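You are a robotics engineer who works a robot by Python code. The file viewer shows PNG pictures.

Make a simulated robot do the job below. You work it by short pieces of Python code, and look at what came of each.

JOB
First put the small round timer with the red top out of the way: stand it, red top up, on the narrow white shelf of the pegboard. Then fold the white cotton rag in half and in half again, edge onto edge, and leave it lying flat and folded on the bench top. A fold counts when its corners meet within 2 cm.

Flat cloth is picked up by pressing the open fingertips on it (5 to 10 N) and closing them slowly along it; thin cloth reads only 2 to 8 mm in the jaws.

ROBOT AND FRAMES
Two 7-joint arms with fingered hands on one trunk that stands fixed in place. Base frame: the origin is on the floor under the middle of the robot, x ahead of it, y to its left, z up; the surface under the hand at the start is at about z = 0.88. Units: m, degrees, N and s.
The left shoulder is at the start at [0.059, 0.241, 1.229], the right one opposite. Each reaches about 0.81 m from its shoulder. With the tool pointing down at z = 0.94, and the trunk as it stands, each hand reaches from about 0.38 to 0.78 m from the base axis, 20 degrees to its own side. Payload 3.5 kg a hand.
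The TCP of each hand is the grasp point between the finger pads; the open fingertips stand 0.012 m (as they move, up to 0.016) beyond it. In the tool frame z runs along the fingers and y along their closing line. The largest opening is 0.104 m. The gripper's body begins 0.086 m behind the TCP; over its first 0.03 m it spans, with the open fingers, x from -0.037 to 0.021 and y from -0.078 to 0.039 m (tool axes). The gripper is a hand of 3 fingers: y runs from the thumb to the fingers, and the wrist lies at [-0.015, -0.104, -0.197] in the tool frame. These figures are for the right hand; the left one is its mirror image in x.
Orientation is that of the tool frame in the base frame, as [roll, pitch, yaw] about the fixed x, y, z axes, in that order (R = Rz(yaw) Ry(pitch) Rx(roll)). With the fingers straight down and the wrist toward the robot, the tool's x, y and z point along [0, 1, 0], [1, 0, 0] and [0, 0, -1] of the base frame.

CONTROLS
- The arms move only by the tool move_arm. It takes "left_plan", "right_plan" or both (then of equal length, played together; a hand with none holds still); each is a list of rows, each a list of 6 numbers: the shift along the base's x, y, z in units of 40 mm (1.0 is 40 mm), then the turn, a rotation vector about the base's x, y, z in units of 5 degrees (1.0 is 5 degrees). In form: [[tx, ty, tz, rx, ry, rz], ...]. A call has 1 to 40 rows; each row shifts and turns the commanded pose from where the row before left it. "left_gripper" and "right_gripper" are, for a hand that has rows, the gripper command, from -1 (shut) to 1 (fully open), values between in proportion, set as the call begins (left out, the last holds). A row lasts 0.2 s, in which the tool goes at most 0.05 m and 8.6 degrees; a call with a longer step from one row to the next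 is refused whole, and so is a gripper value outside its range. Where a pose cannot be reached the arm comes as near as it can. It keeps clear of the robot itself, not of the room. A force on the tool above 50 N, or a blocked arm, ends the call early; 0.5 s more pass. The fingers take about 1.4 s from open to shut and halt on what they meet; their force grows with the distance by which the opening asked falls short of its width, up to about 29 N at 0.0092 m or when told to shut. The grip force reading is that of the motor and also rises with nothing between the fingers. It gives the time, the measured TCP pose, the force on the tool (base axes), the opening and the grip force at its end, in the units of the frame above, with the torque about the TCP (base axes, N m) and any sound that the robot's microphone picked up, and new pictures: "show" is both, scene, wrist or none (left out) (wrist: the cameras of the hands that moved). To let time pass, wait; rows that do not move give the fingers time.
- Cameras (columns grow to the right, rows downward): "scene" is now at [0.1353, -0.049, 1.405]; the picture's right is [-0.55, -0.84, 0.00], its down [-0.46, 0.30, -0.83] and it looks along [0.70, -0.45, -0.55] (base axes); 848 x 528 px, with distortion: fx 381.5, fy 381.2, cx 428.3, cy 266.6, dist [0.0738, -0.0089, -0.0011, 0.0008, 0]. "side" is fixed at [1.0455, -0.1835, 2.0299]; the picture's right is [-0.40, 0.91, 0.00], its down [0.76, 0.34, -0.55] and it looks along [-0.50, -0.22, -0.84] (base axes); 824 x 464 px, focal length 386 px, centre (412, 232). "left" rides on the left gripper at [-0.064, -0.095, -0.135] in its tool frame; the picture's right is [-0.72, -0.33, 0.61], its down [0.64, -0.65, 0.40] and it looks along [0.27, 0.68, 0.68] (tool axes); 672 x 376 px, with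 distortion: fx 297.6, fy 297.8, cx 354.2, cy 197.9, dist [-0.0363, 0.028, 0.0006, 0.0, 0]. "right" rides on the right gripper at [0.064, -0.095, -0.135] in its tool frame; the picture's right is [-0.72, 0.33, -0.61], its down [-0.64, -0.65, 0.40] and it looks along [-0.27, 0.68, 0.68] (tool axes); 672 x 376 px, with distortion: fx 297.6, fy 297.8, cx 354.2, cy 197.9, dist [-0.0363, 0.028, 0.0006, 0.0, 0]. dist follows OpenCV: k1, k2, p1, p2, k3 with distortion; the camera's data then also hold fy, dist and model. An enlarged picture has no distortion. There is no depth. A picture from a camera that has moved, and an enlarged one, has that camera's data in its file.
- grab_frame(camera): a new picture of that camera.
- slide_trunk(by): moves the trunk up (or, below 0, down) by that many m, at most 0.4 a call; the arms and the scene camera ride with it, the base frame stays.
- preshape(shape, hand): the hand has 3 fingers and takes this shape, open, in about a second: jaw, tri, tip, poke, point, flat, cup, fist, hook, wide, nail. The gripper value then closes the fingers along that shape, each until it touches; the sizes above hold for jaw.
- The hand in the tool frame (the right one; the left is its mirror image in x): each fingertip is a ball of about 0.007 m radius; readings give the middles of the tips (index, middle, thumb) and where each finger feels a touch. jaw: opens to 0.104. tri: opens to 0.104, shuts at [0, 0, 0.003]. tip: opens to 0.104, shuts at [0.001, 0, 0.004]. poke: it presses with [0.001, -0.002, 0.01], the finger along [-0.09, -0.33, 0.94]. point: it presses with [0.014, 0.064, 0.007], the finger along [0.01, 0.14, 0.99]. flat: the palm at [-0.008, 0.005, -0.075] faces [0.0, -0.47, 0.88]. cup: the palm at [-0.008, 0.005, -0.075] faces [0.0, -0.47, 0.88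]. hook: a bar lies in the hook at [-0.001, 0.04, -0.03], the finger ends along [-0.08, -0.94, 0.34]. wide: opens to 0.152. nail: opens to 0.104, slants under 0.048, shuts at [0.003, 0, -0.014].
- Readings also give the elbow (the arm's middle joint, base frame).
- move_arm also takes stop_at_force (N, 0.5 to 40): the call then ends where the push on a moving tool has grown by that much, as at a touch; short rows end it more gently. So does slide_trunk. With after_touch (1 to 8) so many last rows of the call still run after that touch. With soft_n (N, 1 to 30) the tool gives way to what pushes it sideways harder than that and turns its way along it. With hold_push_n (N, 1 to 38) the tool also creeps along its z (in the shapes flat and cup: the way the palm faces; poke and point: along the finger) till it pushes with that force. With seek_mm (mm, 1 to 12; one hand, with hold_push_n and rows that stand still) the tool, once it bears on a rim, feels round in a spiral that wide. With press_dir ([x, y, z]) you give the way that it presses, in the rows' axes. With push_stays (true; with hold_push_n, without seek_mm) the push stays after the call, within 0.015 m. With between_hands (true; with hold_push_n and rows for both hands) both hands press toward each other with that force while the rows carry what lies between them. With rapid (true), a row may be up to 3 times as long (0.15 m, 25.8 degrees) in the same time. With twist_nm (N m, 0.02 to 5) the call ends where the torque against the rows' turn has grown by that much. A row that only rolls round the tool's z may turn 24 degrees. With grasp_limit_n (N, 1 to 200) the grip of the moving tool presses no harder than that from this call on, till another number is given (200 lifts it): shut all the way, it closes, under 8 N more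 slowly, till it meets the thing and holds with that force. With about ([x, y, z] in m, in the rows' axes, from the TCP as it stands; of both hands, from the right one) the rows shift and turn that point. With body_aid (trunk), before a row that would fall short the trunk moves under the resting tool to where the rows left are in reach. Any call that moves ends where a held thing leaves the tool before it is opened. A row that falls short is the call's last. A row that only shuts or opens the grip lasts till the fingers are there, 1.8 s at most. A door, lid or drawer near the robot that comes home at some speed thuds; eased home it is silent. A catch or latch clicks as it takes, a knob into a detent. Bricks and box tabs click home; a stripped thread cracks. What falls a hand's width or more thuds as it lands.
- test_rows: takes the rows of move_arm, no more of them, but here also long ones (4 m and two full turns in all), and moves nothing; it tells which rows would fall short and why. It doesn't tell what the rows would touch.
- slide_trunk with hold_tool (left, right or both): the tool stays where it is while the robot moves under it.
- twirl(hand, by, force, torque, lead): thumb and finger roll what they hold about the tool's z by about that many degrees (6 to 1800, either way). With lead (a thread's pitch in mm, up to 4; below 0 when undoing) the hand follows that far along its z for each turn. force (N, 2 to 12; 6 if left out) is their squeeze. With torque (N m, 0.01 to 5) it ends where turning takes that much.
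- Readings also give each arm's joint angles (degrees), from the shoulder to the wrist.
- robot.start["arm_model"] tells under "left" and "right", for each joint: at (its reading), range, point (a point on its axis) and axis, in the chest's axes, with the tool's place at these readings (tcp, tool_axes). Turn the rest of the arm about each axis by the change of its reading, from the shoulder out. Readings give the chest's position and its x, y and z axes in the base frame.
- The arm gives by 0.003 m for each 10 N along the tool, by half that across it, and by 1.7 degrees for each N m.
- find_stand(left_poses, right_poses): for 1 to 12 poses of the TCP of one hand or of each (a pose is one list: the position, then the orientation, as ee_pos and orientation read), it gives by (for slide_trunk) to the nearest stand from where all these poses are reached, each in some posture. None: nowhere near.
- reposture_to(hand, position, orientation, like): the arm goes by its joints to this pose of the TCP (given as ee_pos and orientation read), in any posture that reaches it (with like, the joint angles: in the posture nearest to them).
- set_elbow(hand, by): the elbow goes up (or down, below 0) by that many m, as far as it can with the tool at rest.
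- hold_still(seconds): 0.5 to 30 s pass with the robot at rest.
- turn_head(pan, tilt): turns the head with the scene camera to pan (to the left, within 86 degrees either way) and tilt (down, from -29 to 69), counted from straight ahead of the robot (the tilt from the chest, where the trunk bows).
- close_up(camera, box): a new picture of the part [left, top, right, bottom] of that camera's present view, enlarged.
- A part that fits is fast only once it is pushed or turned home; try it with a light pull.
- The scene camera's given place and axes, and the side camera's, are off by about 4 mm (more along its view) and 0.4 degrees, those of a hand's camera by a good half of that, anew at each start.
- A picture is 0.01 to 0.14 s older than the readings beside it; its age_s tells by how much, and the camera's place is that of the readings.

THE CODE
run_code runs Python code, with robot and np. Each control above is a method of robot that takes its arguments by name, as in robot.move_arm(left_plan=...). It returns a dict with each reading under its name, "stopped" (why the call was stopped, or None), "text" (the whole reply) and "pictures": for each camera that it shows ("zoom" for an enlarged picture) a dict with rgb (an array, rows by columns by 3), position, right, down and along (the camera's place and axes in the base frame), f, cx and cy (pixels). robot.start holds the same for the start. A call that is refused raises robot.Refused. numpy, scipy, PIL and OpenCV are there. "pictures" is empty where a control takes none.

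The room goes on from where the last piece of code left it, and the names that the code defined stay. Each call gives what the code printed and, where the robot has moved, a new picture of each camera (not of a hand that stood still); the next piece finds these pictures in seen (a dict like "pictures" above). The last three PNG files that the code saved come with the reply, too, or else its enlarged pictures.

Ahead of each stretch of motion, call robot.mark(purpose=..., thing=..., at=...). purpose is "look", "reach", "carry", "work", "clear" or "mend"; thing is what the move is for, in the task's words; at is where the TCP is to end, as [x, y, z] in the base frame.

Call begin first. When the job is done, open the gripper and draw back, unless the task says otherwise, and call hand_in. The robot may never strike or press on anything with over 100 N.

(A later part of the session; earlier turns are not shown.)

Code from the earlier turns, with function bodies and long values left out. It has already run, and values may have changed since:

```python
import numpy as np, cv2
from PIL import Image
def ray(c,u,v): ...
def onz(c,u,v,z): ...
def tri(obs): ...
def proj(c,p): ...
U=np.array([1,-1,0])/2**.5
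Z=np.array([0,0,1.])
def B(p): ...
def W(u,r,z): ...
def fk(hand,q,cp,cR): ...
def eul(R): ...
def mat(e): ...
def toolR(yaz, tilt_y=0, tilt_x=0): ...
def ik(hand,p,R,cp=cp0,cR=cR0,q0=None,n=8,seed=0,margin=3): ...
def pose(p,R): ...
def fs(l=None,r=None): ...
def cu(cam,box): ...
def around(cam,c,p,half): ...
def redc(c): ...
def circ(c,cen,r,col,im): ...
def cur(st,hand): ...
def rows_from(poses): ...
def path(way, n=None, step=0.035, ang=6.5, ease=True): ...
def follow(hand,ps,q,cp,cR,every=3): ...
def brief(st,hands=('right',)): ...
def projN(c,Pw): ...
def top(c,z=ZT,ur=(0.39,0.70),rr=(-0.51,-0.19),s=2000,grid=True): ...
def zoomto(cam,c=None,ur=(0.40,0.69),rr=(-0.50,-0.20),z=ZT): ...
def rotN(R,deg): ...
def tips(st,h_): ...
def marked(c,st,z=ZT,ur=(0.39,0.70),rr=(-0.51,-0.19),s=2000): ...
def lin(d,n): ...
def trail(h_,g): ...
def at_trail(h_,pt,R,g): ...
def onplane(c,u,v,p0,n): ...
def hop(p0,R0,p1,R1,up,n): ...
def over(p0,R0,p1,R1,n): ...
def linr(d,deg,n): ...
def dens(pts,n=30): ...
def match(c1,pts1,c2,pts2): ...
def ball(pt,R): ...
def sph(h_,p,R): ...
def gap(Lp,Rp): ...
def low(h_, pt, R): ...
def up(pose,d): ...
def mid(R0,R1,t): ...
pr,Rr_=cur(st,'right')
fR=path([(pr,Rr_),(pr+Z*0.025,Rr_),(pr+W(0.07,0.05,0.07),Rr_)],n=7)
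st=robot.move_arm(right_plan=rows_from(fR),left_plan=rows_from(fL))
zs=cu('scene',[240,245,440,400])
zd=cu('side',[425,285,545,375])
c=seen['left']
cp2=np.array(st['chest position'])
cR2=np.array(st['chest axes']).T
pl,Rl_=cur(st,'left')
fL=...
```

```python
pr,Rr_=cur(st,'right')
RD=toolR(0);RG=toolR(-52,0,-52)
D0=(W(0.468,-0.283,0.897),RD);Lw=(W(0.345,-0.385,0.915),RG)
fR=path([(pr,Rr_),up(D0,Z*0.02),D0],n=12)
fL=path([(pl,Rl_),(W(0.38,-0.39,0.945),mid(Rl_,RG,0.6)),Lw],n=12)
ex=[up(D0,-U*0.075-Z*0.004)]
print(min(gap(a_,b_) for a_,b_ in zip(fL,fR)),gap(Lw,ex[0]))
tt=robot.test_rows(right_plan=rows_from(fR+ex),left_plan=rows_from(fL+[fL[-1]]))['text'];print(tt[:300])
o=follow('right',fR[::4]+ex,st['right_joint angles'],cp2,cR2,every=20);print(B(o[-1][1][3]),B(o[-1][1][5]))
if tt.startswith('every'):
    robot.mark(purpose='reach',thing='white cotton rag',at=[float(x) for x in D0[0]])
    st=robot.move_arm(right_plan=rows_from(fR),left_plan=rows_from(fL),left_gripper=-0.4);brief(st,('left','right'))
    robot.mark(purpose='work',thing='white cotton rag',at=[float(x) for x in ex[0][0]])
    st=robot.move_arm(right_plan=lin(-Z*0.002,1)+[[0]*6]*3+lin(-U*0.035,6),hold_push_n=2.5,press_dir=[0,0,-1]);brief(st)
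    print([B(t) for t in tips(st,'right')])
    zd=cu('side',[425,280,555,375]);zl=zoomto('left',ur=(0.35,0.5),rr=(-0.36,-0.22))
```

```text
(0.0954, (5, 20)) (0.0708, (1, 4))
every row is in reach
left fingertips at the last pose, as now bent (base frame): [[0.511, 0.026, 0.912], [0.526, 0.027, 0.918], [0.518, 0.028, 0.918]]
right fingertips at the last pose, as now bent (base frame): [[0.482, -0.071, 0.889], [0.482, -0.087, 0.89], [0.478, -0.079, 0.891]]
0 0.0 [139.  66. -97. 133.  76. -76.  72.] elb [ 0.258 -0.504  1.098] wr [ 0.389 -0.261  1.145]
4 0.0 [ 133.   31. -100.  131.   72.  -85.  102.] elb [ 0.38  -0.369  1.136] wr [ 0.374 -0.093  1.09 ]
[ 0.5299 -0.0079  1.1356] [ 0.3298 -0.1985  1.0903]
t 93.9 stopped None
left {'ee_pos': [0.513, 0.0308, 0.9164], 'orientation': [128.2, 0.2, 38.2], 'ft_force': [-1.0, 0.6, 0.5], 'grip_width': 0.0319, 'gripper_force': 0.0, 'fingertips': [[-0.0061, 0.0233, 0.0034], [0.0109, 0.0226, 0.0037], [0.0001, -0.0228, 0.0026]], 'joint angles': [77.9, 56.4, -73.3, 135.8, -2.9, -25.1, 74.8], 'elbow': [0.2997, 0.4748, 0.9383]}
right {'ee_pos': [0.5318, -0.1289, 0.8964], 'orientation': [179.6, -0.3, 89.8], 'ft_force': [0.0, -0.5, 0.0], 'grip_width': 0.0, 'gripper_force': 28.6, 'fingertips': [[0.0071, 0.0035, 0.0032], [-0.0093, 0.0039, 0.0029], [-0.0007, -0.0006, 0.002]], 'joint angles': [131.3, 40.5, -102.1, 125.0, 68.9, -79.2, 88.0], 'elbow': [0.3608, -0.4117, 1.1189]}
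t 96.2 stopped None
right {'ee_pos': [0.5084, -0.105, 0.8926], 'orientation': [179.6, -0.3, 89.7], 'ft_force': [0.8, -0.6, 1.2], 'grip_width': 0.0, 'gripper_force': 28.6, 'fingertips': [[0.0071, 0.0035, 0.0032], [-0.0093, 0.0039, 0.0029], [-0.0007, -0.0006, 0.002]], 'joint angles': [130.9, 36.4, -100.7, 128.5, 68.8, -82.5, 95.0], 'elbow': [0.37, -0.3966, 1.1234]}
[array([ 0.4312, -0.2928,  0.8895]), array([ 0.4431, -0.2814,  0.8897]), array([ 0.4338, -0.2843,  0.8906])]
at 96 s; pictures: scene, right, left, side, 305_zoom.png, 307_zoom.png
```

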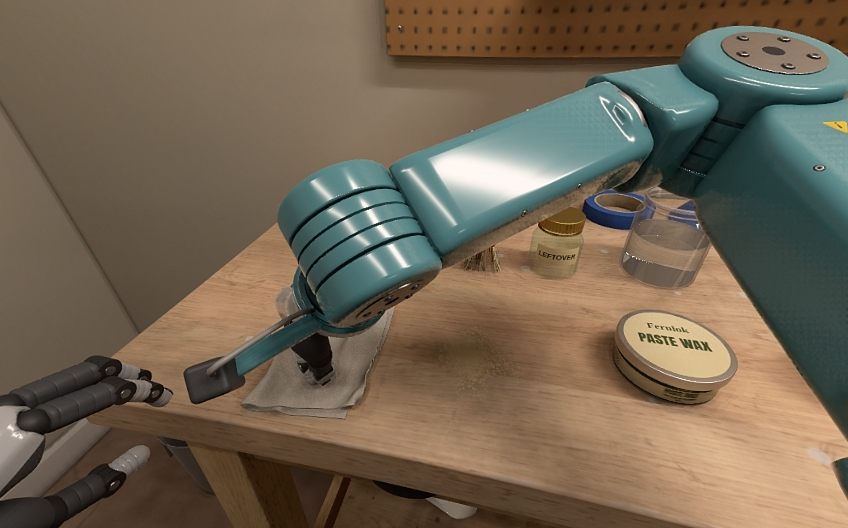

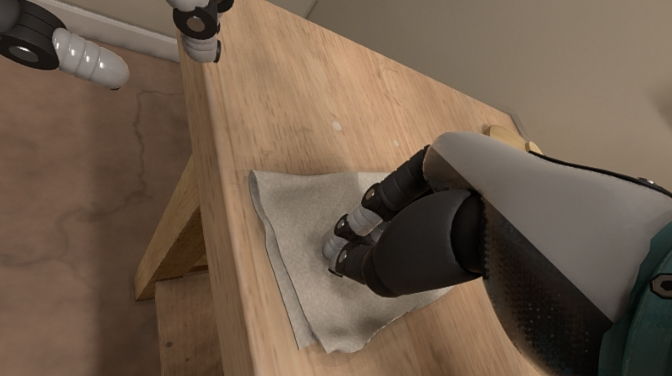

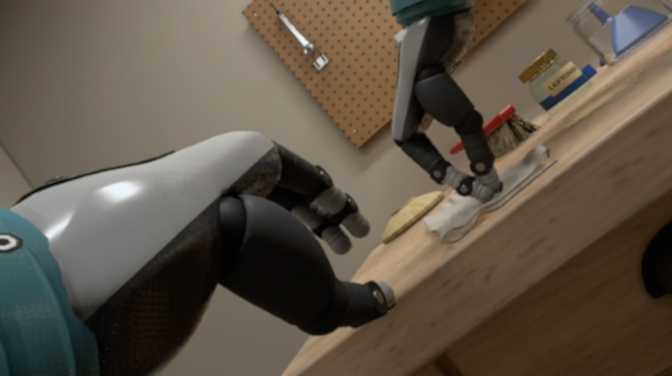

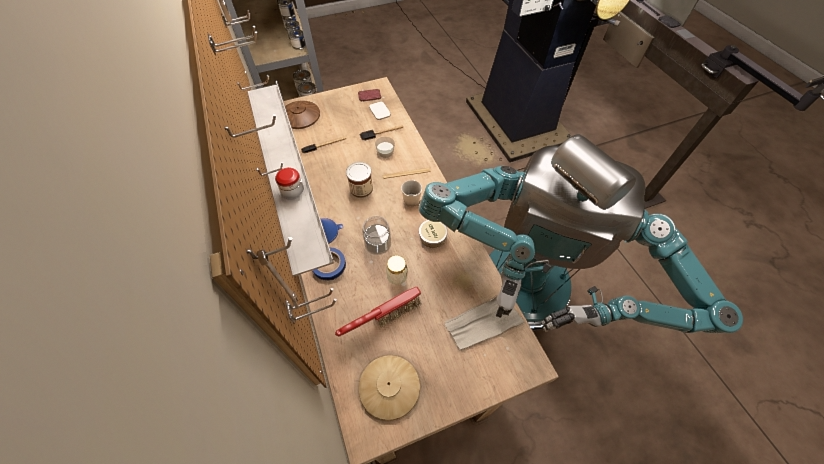

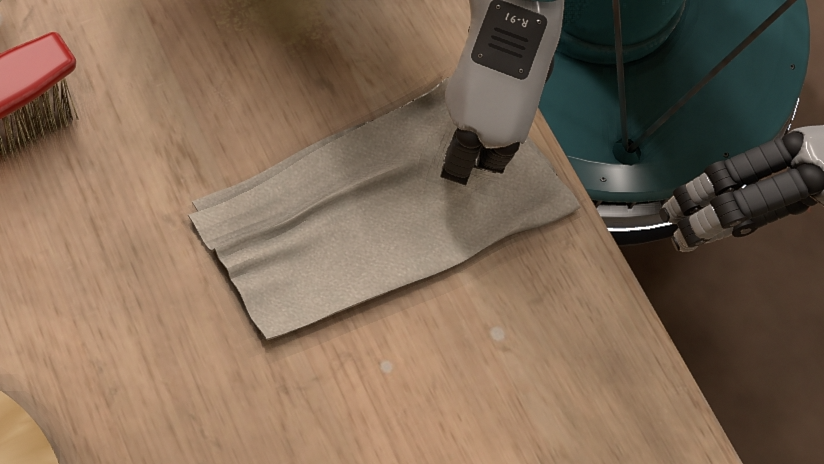

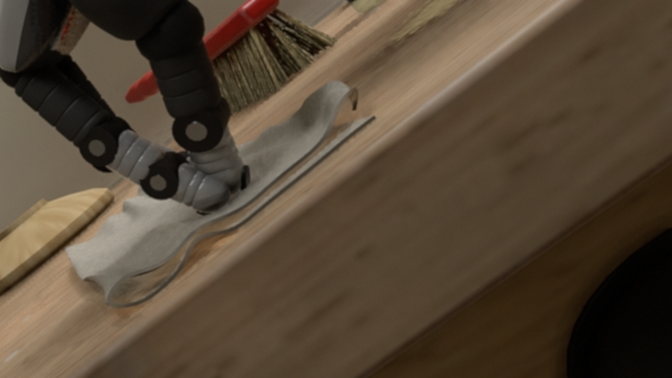

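```python
c=seen['right'];pe=B(onz(c,281,255,0.883));print('top edge',pe,'bottom',B(onz(c,270,257,0.881)),'bench',B(onz(c,229,257,0.877)))
dU=float(np.clip(pe[0]-0.356,0.03,0.044));print(dU)
st=robot.move_arm(right_plan=lin(-U*dU,7),hold_push_n=2.5,press_dir=[0,0,-1]);brief(st)
print([B(t) for t in tips(st,'right')])
zd=cu('side',[430,275,560,370]);zl=zoomto('left',ur=(0.33,0.44),rr=(-0.36,-0.22));zs=cu('scene',[180,350,400,500])
```

```text
top edge [ 0.4001 -0.2944  0.883 ] bottom [ 0.3946 -0.2946  0.881 ] bench [ 0.3749 -0.2987  0.877 ]
0.044
t 98.0 stopped None
right {'ee_pos': [0.4779, -0.0748, 0.893], 'orientation': [179.6, -0.2, 89.7], 'ft_force': [-0.2, -0.4, 2.3], 'grip_width': 0.0, 'gripper_force': 29.2, 'fingertips': [[0.0071, 0.0035, 0.0032], [-0.0093, 0.0039, 0.0029], [-0.0007, -0.0006, 0.002]], 'joint angles': [131.1, 30.0, -98.5, 131.4, 70.5, -86.7, 103.4], 'elbow': [0.3867, -0.3658, 1.1294]}
[array([ 0.3883, -0.2926,  0.8898]), array([ 0.4001, -0.2812,  0.8901]), array([ 0.3909, -0.2841,  0.891 ])]
at 98 s; pictures: scene, right, side, 310_zoom.png, 312_zoom.png, 313_zoom.png
```

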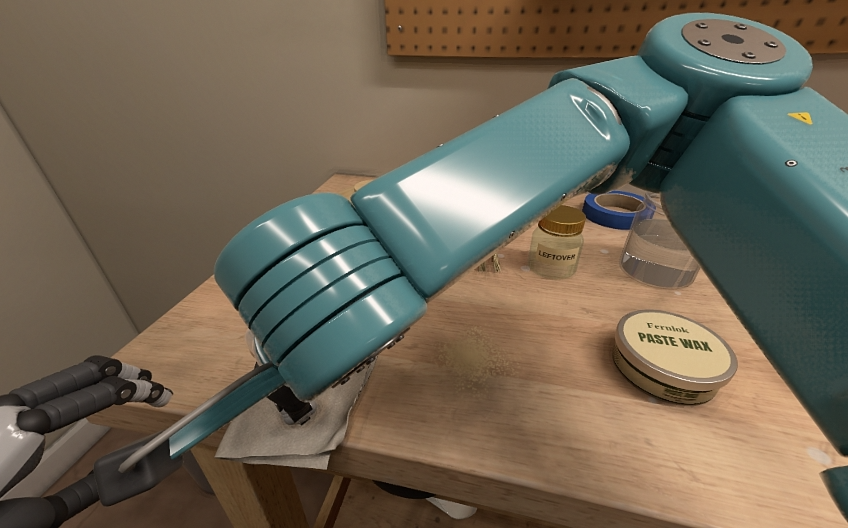

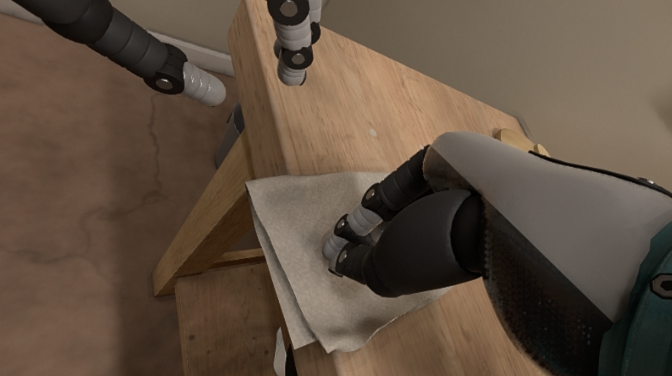

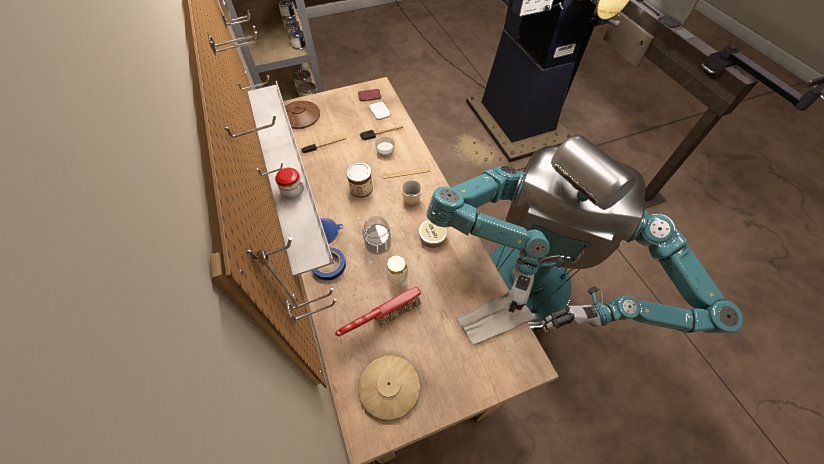

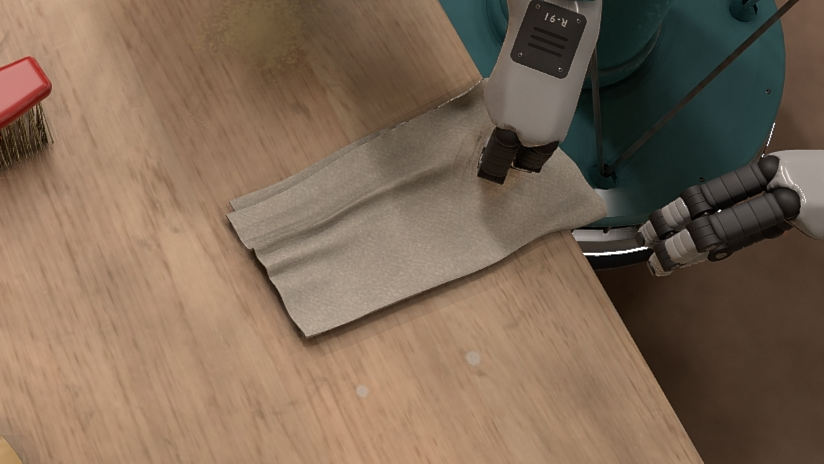

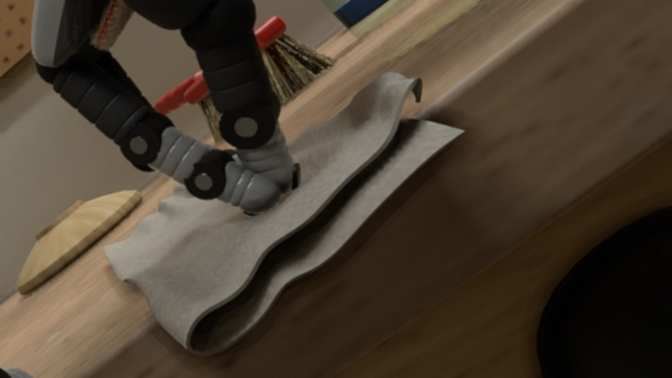

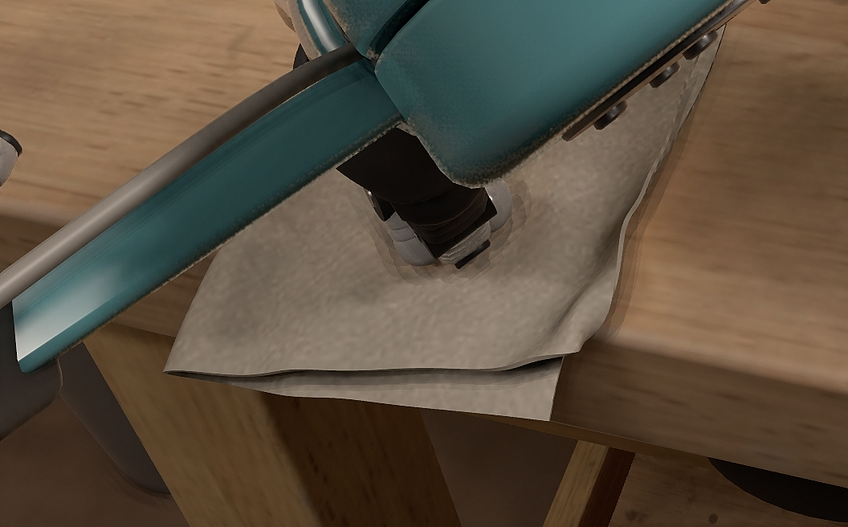

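```python
c=seen['right']
for n,o in dict(fold=[(c,246,182),(zl,192,345),(zs,163,372)],bot=[(c,294,349),(zl,464,130),(zs,551,420)],top=[(c,328,353),(zl,419,100),(zs,580,352)]).items():
    p,res=tri(o);print(n,B(p),res)
print('bottom edge');match(c,[(256,222),(265,250),(275,280),(285,315)],zl,[(215,350),(260,315),(290,280),(330,258),(380,205),(425,160),(464,130)])
print('top edge');match(c,[(262,222),(278,252),(290,285),(305,320)],zl,[(192,320),(225,297),(265,255),(310,222),(350,180),(390,135),(405,95)])
Image.fromarray(top(zd,0.883,(0.33,0.61),(-0.39,-0.21),3000)).save('a.png')
```

```text
fold [ 0.3472 -0.3446  0.8728] [0.0034, 0.0005, 0.0034]
bot [ 0.3567 -0.248   0.8717] [0.0026, 0.0024, 0.0023]
top [ 0.3688 -0.2434  0.883 ] [0.0046, 0.004, 0.0028]
bottom edge
(256, 222) [ 0.3539 -0.3189  0.867 ] 0.0 43 181
(265, 250) [ 0.3562 -0.3015  0.8665] 0.0001 84 181
(275, 280) [ 0.3574 -0.2831  0.8686] 0.0001 114 181
(285, 315) [ 0.3572 -0.2634  0.8717] 0.0001 149 181
top edge
(262, 222) [ 0.352  -0.3148  0.8783] 0.0001 56 181
(278, 252) [ 0.3584 -0.2967  0.8769] 0.0001 89 181
(290, 285) [ 0.3596 -0.2773  0.8797] 0.0 125 181
(305, 320) [ 0.3601 -0.2581  0.8858] 0.0 167 181
at 98 s; pictures: a.png
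```

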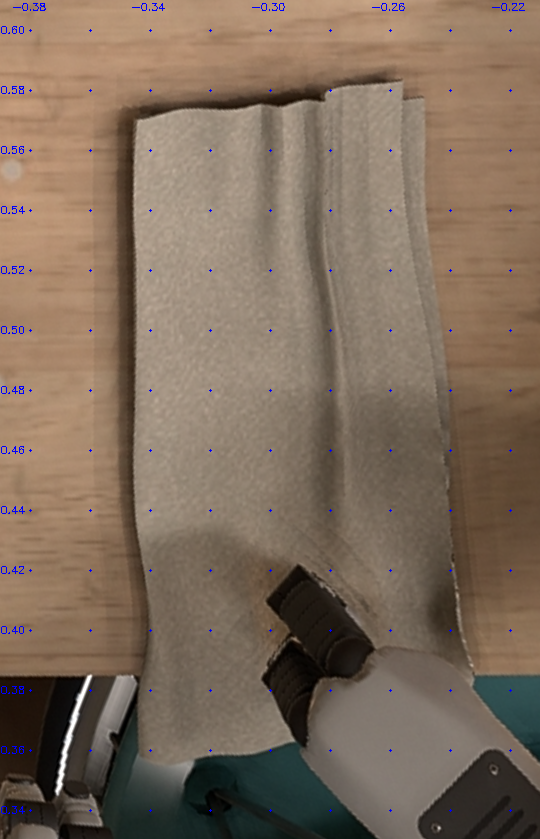

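```python
pr,Rr_=cur(st,'right');pl,Rl_=cur(st,'left')
RG=toolR(-48,0,-52);THo=np.array([0.0005,-0.028,0.003])
def thumb(u,r,z,R=None):
    R=RG if R is None else R
    return (W(u,r,z)-R@THo,R)
Rw=(W(0.49,-0.16,0.965),RD)
fR=path([(pr,Rr_),(pr+Z*0.025,Rr_),Rw,Rw],n=9)[:10]+[Rw]*6
fL=path([(pl,Rl_),thumb(0.332,-0.345,0.885),thumb(0.338,-0.295,0.857),thumb(0.352,-0.287,0.855)],n=12);fL=[fL[0]]*3+fL
print(len(fR),len(fL),min(gap(a_,b_) for a_,b_ in zip(fL,fR)))
ex=[thumb(0.3655,-0.287,0.857),thumb(0.3655,-0.287,0.879),(W(0.41,-0.288,0.95),toolR(-47,0,-25)),(W(0.47,-0.29,0.985),toolR(-45,0,-10)),(W(0.56,-0.292,0.905),toolR(-43,0,0))]
print([gap(e_,Rw)[0] for e_ in ex])
tt=robot.test_rows(right_plan=rows_from(fR+[Rw]*5),left_plan=rows_from(fL+ex))['text'];print(tt[:400])
if tt.startswith('every'):
    robot.mark(purpose='reach',thing='white cotton rag',at=[float(x) for x in ex[1][0]])
    st=robot.move_arm(right_plan=rows_from(fR),left_plan=rows_from(fL),left_gripper=-0.2);brief(st,('left','right'))
    print([B(t) for t in tips(st,'left')])
    zl=cu('left',[270,170,470,330]);zr=zoomto('right',ur=(0.32,0.44),rr=(-0.36,-0.23))
```

```text
16 16 (0.0702, (1, 3))
[0.1444, 0.1399, 0.1001, 0.0393, 0.0159]
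every row is in reach
left fingertips at the last pose, as now bent (base frame): [[0.617, -0.21, 0.9], [0.629, -0.198, 0.9], [0.588, -0.175, 0.901]]
right fingertips at the last pose, as now bent (base frame): [[0.463, -0.226, 0.96], [0.463, -0.242, 0.961], [0.459, -0.234, 0.962]]
t 101.4 stopped None
left {'ee_pos': [0.4649, -0.0581, 0.8771], 'orientation': [127.9, -0.1, 41.8], 'ft_force': [0.5, 0.2, 0.1], 'grip_width': 0.0419, 'gripper_force': 0.0, 'fingertips': [[-0.0064, 0.0279, 0.0038], [0.0104, 0.0277, 0.004], [-0.0008, -0.0287, 0.0028]], 'joint angles': [68.3, 35.1, -79.3, 138.9, -18.0, -50.3, 70.1], 'elbow': [0.3348, 0.3883, 0.8638]}
right {'ee_pos': [0.4591, -0.2316, 0.9638], 'orientation': [-179.5, 0.0, 89.8], 'ft_force': [-0.1, 0.1, -0.4], 'grip_width': 0.0, 'gripper_force': 29.1, 'fingertips': [[0.0071, 0.0035, 0.0032], [-0.0093, 0.0039, 0.0029], [-0.0007, -0.0006, 0.002]], 'joint angles': [141.6, 65.2, -92.5, 137.6, 85.3, -87.6, 72.8], 'elbow': [0.2578, -0.5019, 1.1081]}
[array([ 0.3896, -0.2801,  0.8968]), array([ 0.3905, -0.2969,  0.8965]), array([ 0.3544, -0.2878,  0.8527])]
at 101 s; pictures: scene, right, left, side, 317_zoom.png, 319_zoom.png
```

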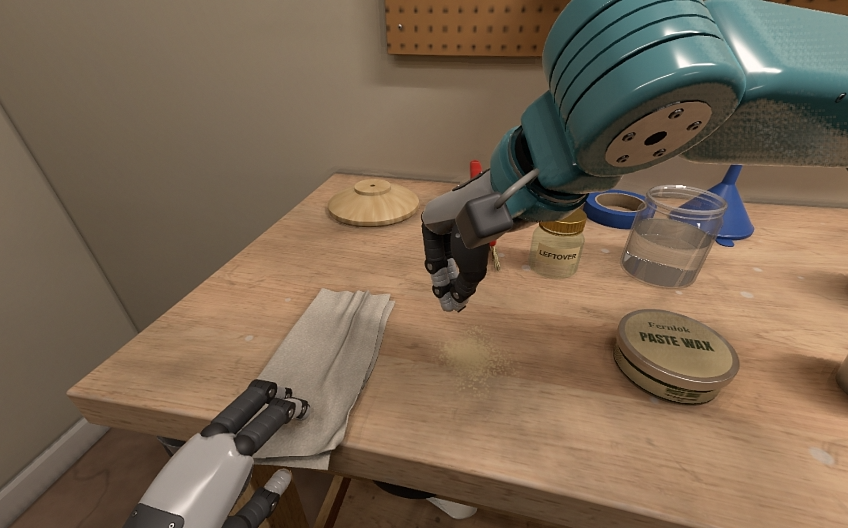

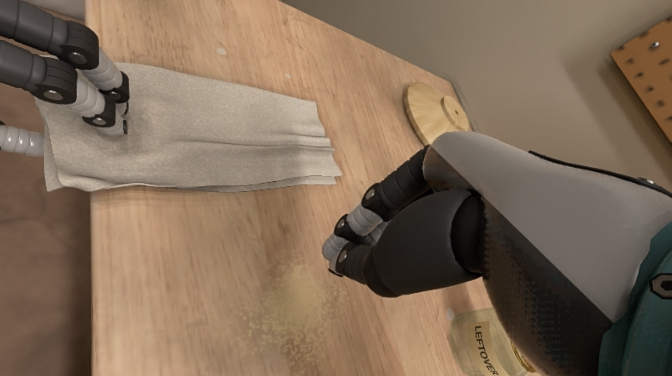

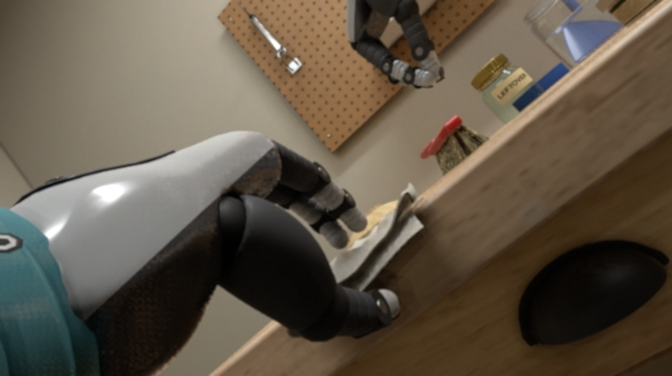

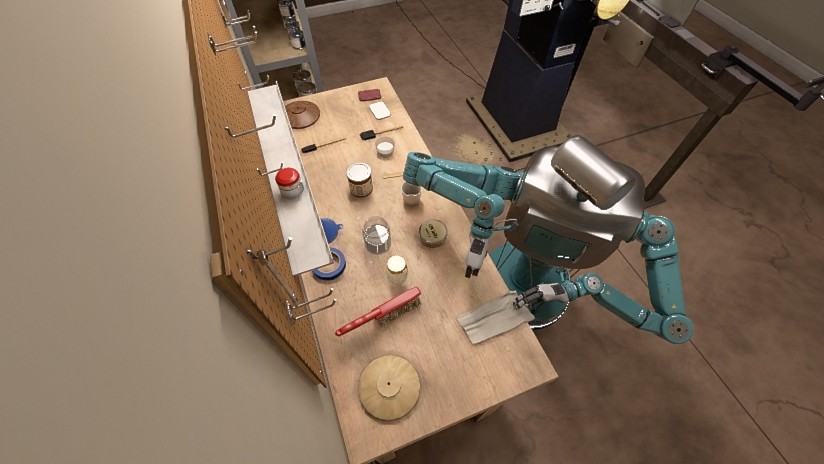

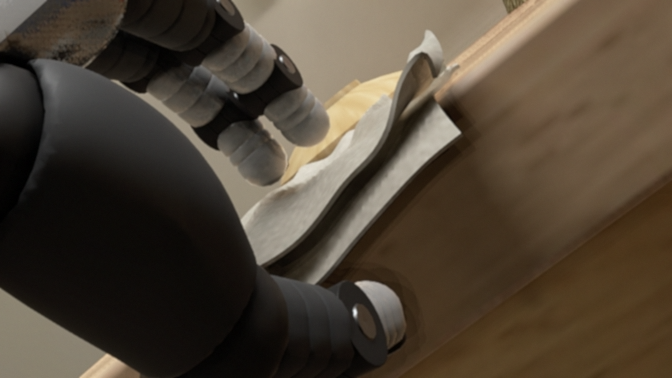

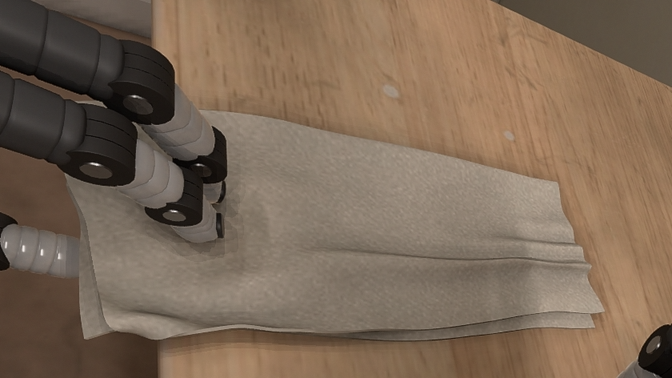

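```python
c=seen['right'];face=B(onz(c,92,300,0.877));print('face',face,B(c['position']))
farL=B(onz(zr,558,182,0.886));farRt=B(onz(zr,604,312,0.885));farRb=B(onz(zr,594,327,0.881));print(farL,farRt,farRb)
adv=float(np.clip(face[0]-0.0115-0.3544,0.008,0.013));print(adv)
st=robot.move_arm(left_plan=lin(U*adv+Z*0.003,2)+lin(Z*0.025,3),stop_at_force=5);brief(st,('left',))
print([B(t) for t in tips(st,'left')])
if not st['stopped']:
    st=robot.move_arm(left_plan=[[0]*6],left_gripper=-1,grasp_limit_n=15);brief(st,('left',))
zl=cu('left',[270,170,470,330]);zr=zoomto('right',ur=(0.32,0.44),rr=(-0.36,-0.23))
```

```text
face [ 0.3769 -0.176   0.877 ] [ 0.376  -0.1406  1.1004]
[ 0.5715 -0.3502  0.886 ] [ 0.5789 -0.2569  0.885 ] [ 0.5713 -0.2486  0.881 ]
0.011032421271702064
t 103.3 stopped None
left {'ee_pos': [0.4718, -0.0654, 0.9048], 'orientation': [127.8, -0.1, 41.7], 'ft_force': [0.8, -0.9, -0.1], 'grip_width': 0.0419, 'gripper_force': 0.0, 'fingertips': [[-0.0064, 0.0279, 0.0038], [0.0104, 0.0277, 0.004], [-0.0008, -0.0287, 0.0028]], 'joint angles': [73.2, 32.5, -77.2, 138.9, -10.9, -53.3, 68.3], 'elbow': [0.3534, 0.38, 0.8754]}
[array([ 0.3996, -0.2798,  0.9245]), array([ 0.4006, -0.2966,  0.9243]), array([ 0.3645, -0.2875,  0.8804])]
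t 105.4 stopped None
left {'ee_pos': [0.4718, -0.0654, 0.9047], 'orientation': [127.8, -0.1, 41.7], 'ft_force': [-0.7, 0.0, 0.8], 'mean force': [0.03, 0.19, -0.06], 'grip_width': 0.0, 'gripper_force': 0.0, 'fingertips': [[-0.0057, 0.0048, 0.0051], [0.0114, 0.0016, 0.0053], [-0.0001, -0.0086, 0.0036]], 'joint angles': [73.2, 32.5, -77.2, 138.9, -11.0, -53.3, 68.3], 'elbow': [0.3534, 0.38, 0.8754]}
at 106 s; pictures: scene, left, side, 323_zoom.png, 325_zoom.png
```

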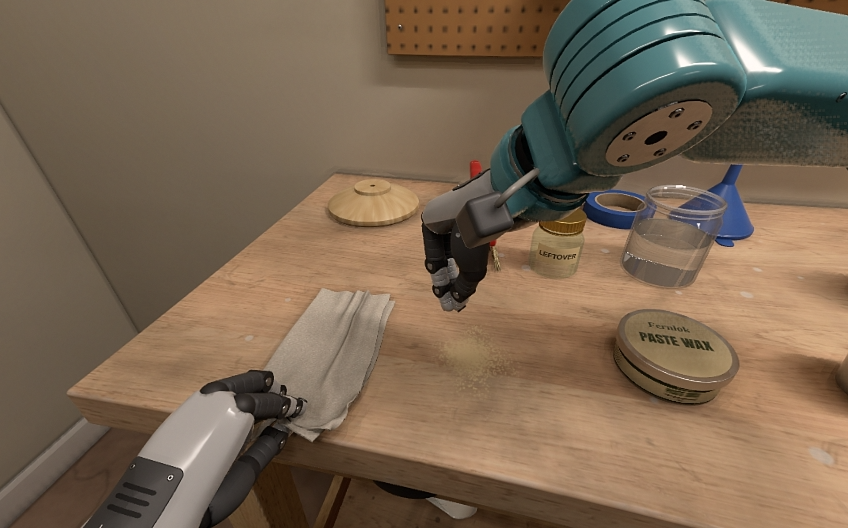

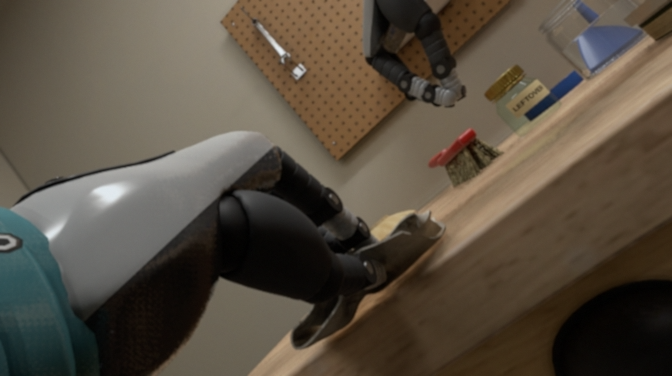

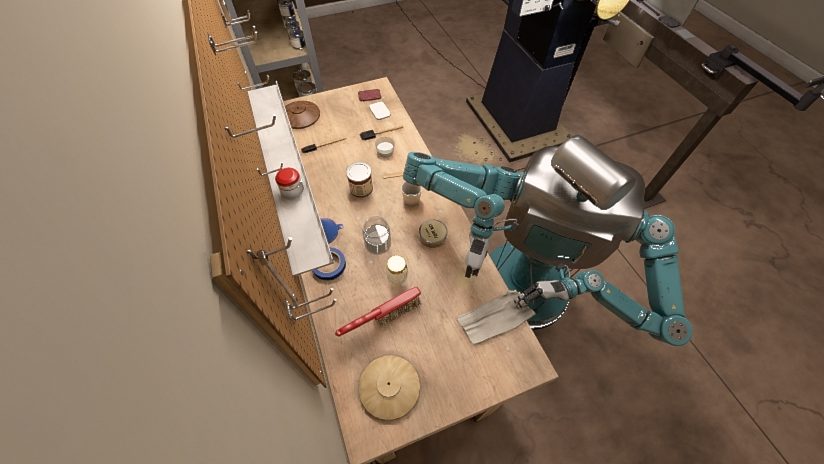

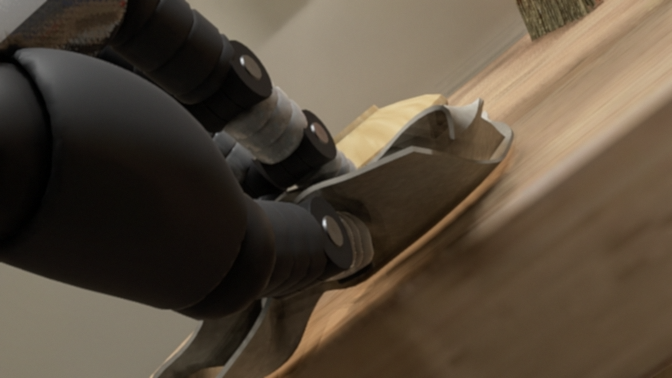

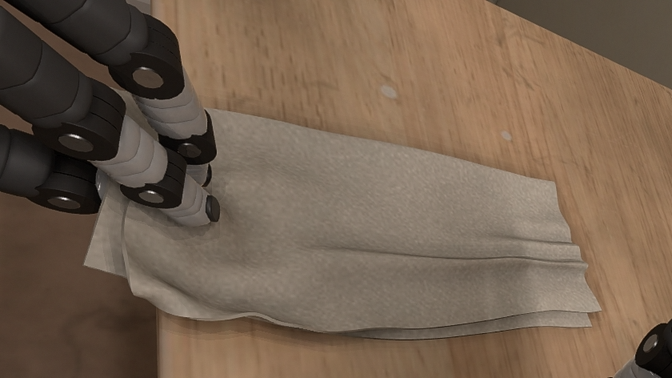

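```python
st=robot.move_arm(left_plan=[[0]*6]*2,left_gripper=-1,grasp_limit_n=200);brief(st,('left',))
print([B(t) for t in tips(st,'left')])
zl=cu('left',[270,190,470,350]);zr=zoomto('right',ur=(0.32,0.44),rr=(-0.36,-0.23));zd=cu('side',[445,275,565,365])
```

```text
t 106.2 stopped None
left {'ee_pos': [0.4718, -0.0654, 0.9047], 'orientation': [127.8, -0.1, 41.7], 'ft_force': [1.9, 0.6, 0.5], 'mean force': [-0.1, -0.4, -0.11], 'grip_width': 0.0, 'gripper_force': 29.5, 'fingertips': [[-0.0066, 0.0038, 0.0041], [0.0118, 0.0001, 0.0041], [-0.0002, -0.006, 0.0041]], 'joint angles': [73.2, 32.5, -77.2, 138.9, -11.0, -53.3, 68.4], 'elbow': [0.3534, 0.38, 0.8754]}
[array([ 0.385 , -0.2805,  0.9052]), array([ 0.3838, -0.299 ,  0.9023]), array([ 0.3794, -0.2872,  0.8974])]
at 107 s; pictures: scene, side, 328_zoom.png, 330_zoom.png, 331_zoom.png
```

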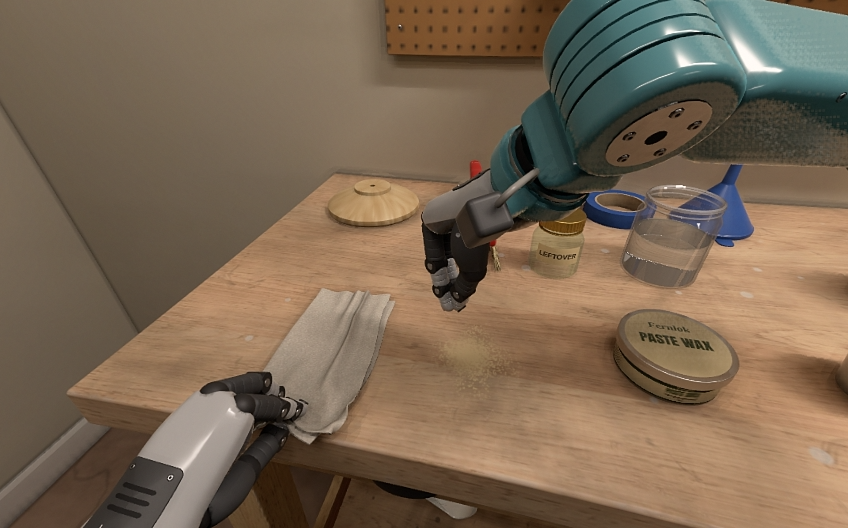

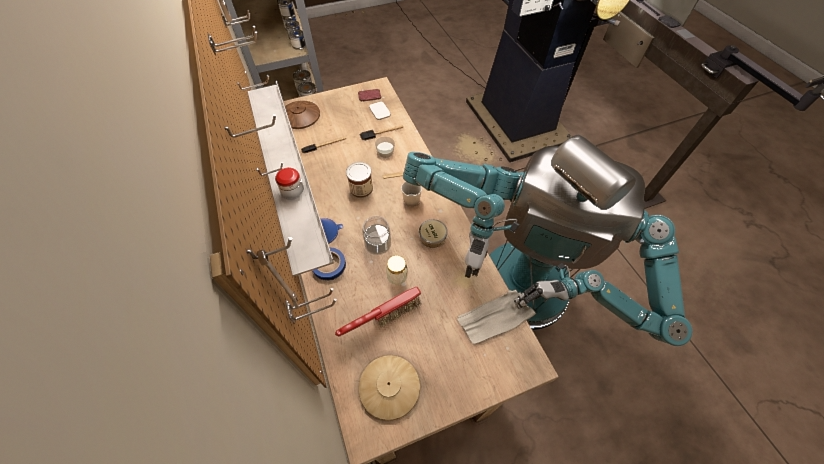

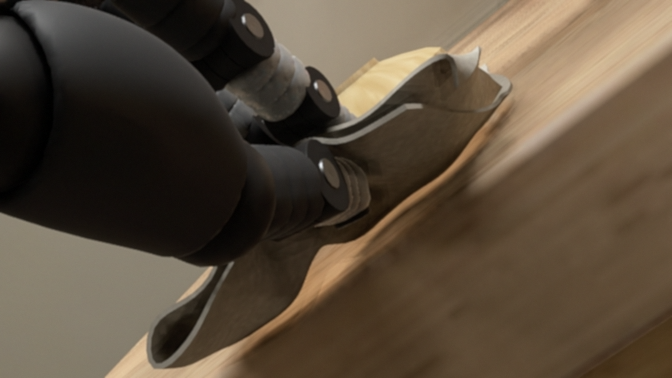

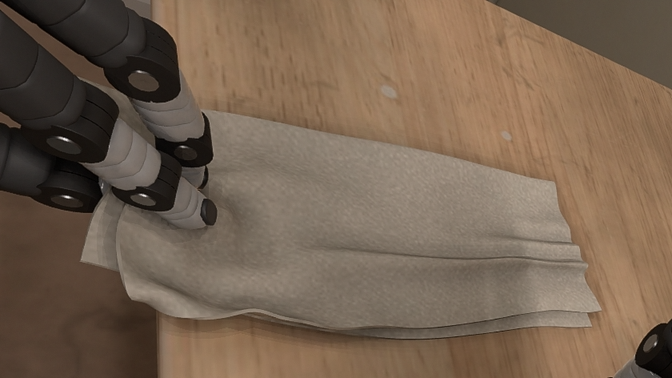

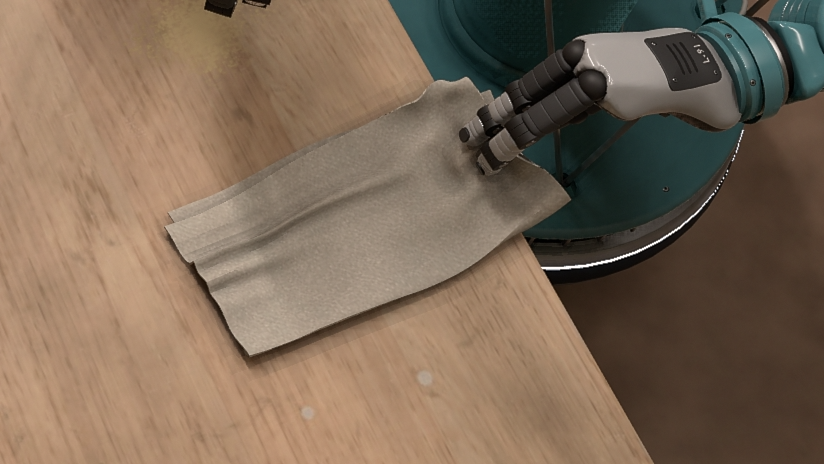

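```python
pr,Rr_=cur(st,'right');pl,Rl_=cur(st,'left');print(B(pl))
Rw2=(W(0.53,-0.135,0.97),RD)
for te in (14,10,6,0):
    way=[(pl,RG),(W(0.408,-0.289,0.945),toolR(-46,0,-36)),(W(0.462,-0.291,0.977),toolR(-42,0,-14)),(W(0.51,-0.293,0.95),toolR(-39,0,te-8)),(W(0.535,-0.294,0.92),toolR(-37,0,te-2))]
    fL=path(way,n=22);fR=path([(pr,Rr_),Rw2],n=12)+[Rw2]*10
    ex=[(W(0.552,-0.2945,0.905),toolR(-36,0,te))]
    tt=robot.test_rows(right_plan=rows_from(fR+[Rw2]),left_plan=rows_from(fL+ex))['text'];gm=min(gap(a_,b_) for a_,b_ in zip(fL+ex,fR+[Rw2]));print(te,gm,tt[:250])
    if tt.startswith('every'): break
if tt.startswith('every') and gm[0]>0.015:
    robot.mark(purpose='work',thing='white cotton rag',at=[float(x) for x in ex[0][0]])
    st=robot.move_arm(right_plan=rows_from(fR),left_plan=rows_from(fL));brief(st,('left','right'))
    print([B(t) for t in tips(st,'left')])
    zr=zoomto('right',ur=(0.44,0.60),rr=(-0.38,-0.23),z=0.9);zd=cu('side',[440,285,540,360])
```

```text
[ 0.3799 -0.2874  0.9047]
14 (0.0356, (20, 16)) left hand would fall short: row 23 (row 23: joint 2 at its end (1 is at the shoulder); short by 0.014 m and 1.0 degrees; no clear posture reaches the last pose from here; it does with the tool turned by [-9.0, -12.0, 0.0] degrees about the base axes;
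10 (0.0393, (20, 16)) every row is in reach
left fingertips at the last pose, as now bent (base frame): [[0.597, -0.19, 0.901], [0.605, -0.173, 0.901], [0.593, -0.179, 0.904]]
right fingertips at the last pose, as now bent (base frame): [[0.474, -0.274, 0.965], [0.474, -0
t 114.9 stopped None
left {'ee_pos': [0.5863, -0.1707, 0.9223], 'orientation': [-172.1, -0.1, 52.8], 'ft_force': [-0.5, 0.9, -0.4], 'grip_width': 0.0, 'gripper_force': 28.9, 'fingertips': [[-0.0065, 0.0035, 0.0048], [0.0115, 0.0005, 0.005], [0.001, -0.0061, 0.0031]], 'joint angles': [120.1, -15.7, -85.7, 51.4, 83.3, -73.1, 32.1], 'elbow': [0.405, 0.1283, 1.089]}
right {'ee_pos': [0.4695, -0.2812, 0.9689], 'orientation': [-180.0, 0.4, 90.2], 'ft_force': [0.5, 0.2, -0.2], 'grip_width': 0.0, 'gripper_force': 28.7, 'fingertips': [[0.0071, 0.0035, 0.0032], [-0.0093, 0.0039, 0.0029], [-0.0007, -0.0006, 0.002]], 'joint angles': [140.1, 73.9, -91.9, 134.1, 84.5, -86.4, 60.0], 'elbow': [0.2246, -0.5208, 1.0861]}
[array([ 0.5389, -0.2878,  0.9171]), array([ 0.5335, -0.3052,  0.9173]), array([ 0.5287, -0.294 ,  0.9201])]
at 115 s; pictures: scene, right, left, side, 337_zoom.png, 338_zoom.png
```

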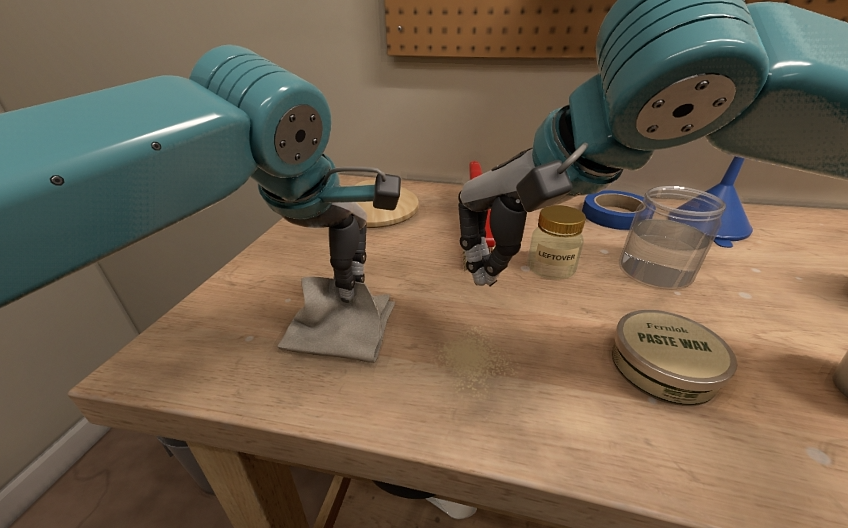

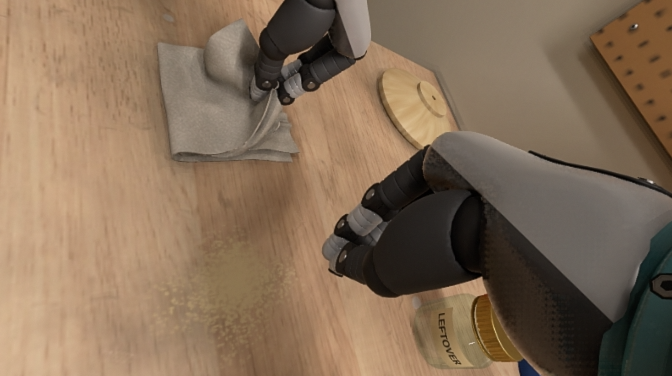

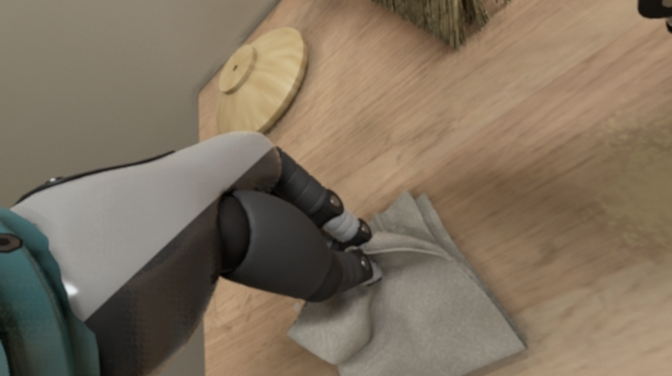

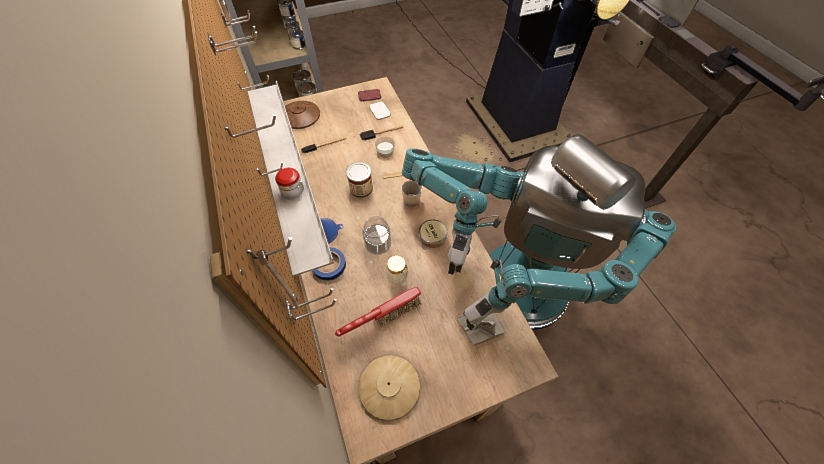

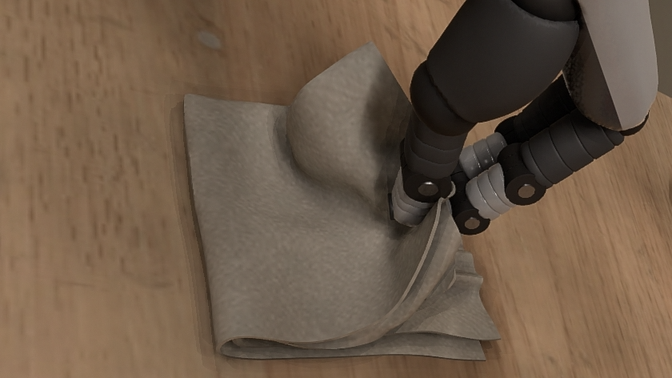

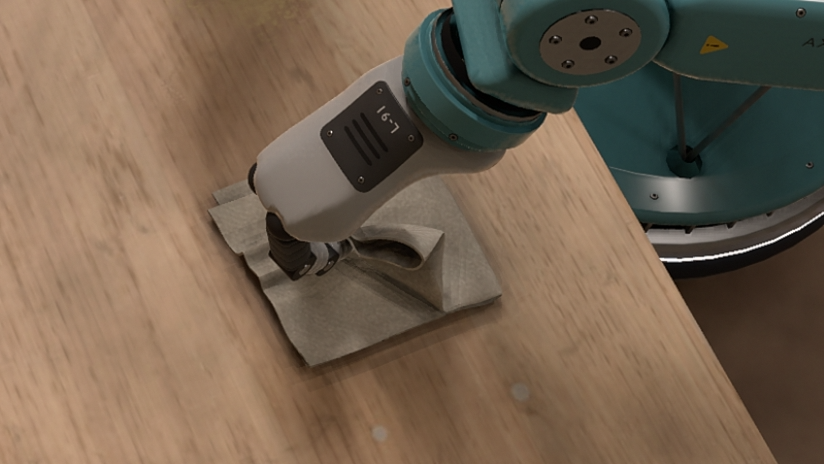

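```python
zs=cu('scene',[265,260,405,370]);zl=cu('left',[270,175,540,376])
for n,o in dict(foldL=[(zr,185,97),(zd,501,295)],tipL=[(zr,372,42),(zd,444,230)],kinkL=[(zr,288,108),(zd,445,311)],farRt=[(zr,500,338),(zd,208,209)],farRb=[(zr,485,359),(zd,212,191)]).items():
    p,res=tri(o);print(n,B(p),res)
print('foldR',B(onz(zr,216,350,0.885)),'farL',B(onz(zd,307,365,0.885)))
```

```text
foldL [ 0.4653 -0.3489  0.8845] [0.0022, 0.0022]
tipL [ 0.5042 -0.3262  0.9551] [0.0023, 0.0023]
kinkL [ 0.4986 -0.3485  0.8949] [0.0017, 0.0017]
farRt [ 0.5817 -0.2572  0.8837] [0.0015, 0.0015]
farRb [ 0.5744 -0.248   0.8788] [0.0017, 0.0017]
foldR [ 0.465  -0.2395  0.885 ] farL [ 0.5715 -0.3451  0.885 ]
at 118 s; pictures: 340_zoom.png, 341_zoom.png
```

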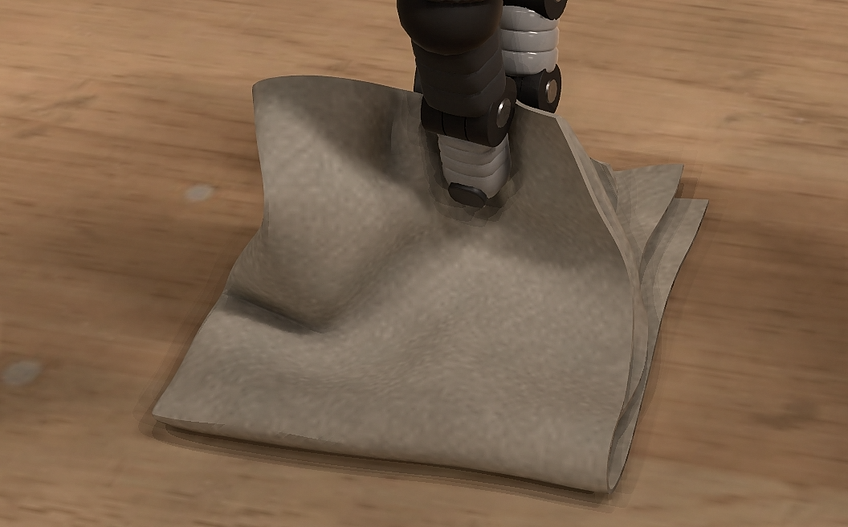

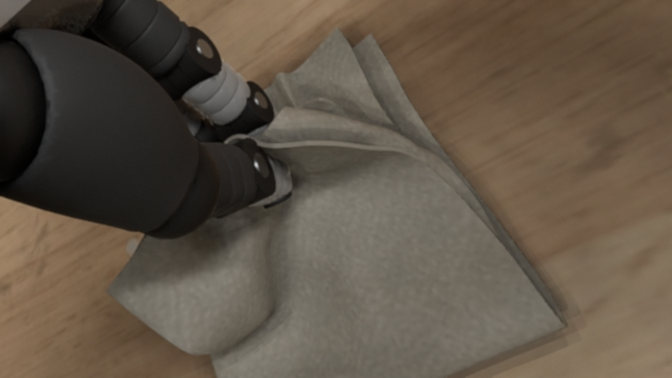

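```python
pl,Rl_=cur(st,'left')
for te in (10,6,2):
    Fe=(W(0.554,-0.2945,0.907),toolR(-47,0,te))
    fL=path([(pl,Rl_),Fe],n=6)
    tt=robot.test_rows(left_plan=rows_from(fL))['text'];print(te,gap(Fe,cur(st,'right')),tt[:150])
    if tt.startswith('every'): break
if tt.startswith('every'):
    st=robot.move_arm(left_plan=rows_from(fL));brief(st,('left',))
    print([B(t) for t in tips(st,'left')])
    zr=zoomto('right',ur=(0.44,0.60),rr=(-0.38,-0.23),z=0.9);zd=cu('side',[440,285,540,360]);zs=cu('scene',[265,260,405,370])
```

```text
10 (0.0569, (20, 16)) every row is in reach
left fingertips at the last pose, as now bent (base frame): [[0.596, -0.19, 0.901], [0.609, -0.177, 0.901], [0.596, -0.179, 0.90
t 122.4 stopped None
left {'ee_pos': [0.5991, -0.1836, 0.9066], 'orientation': [-170.3, 0.0, 43.3], 'ft_force': [0.9, -0.4, -1.2], 'grip_width': 0.0, 'gripper_force': 29.1, 'fingertips': [[-0.0071, 0.003, 0.0047], [0.0118, 0.0017, 0.0057], [0.001, -0.0061, 0.0031]], 'joint angles': [119.2, -23.5, -89.0, 33.0, 93.7, -70.1, 11.0], 'elbow': [0.391, 0.0947, 1.0798]}
[array([ 0.5554, -0.2866,  0.9015]), array([ 0.5545, -0.3056,  0.9007]), array([ 0.5469, -0.295 ,  0.9046])]
at 123 s; pictures: scene, left, side, 345_zoom.png, 346_zoom.png, 347_zoom.png
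```

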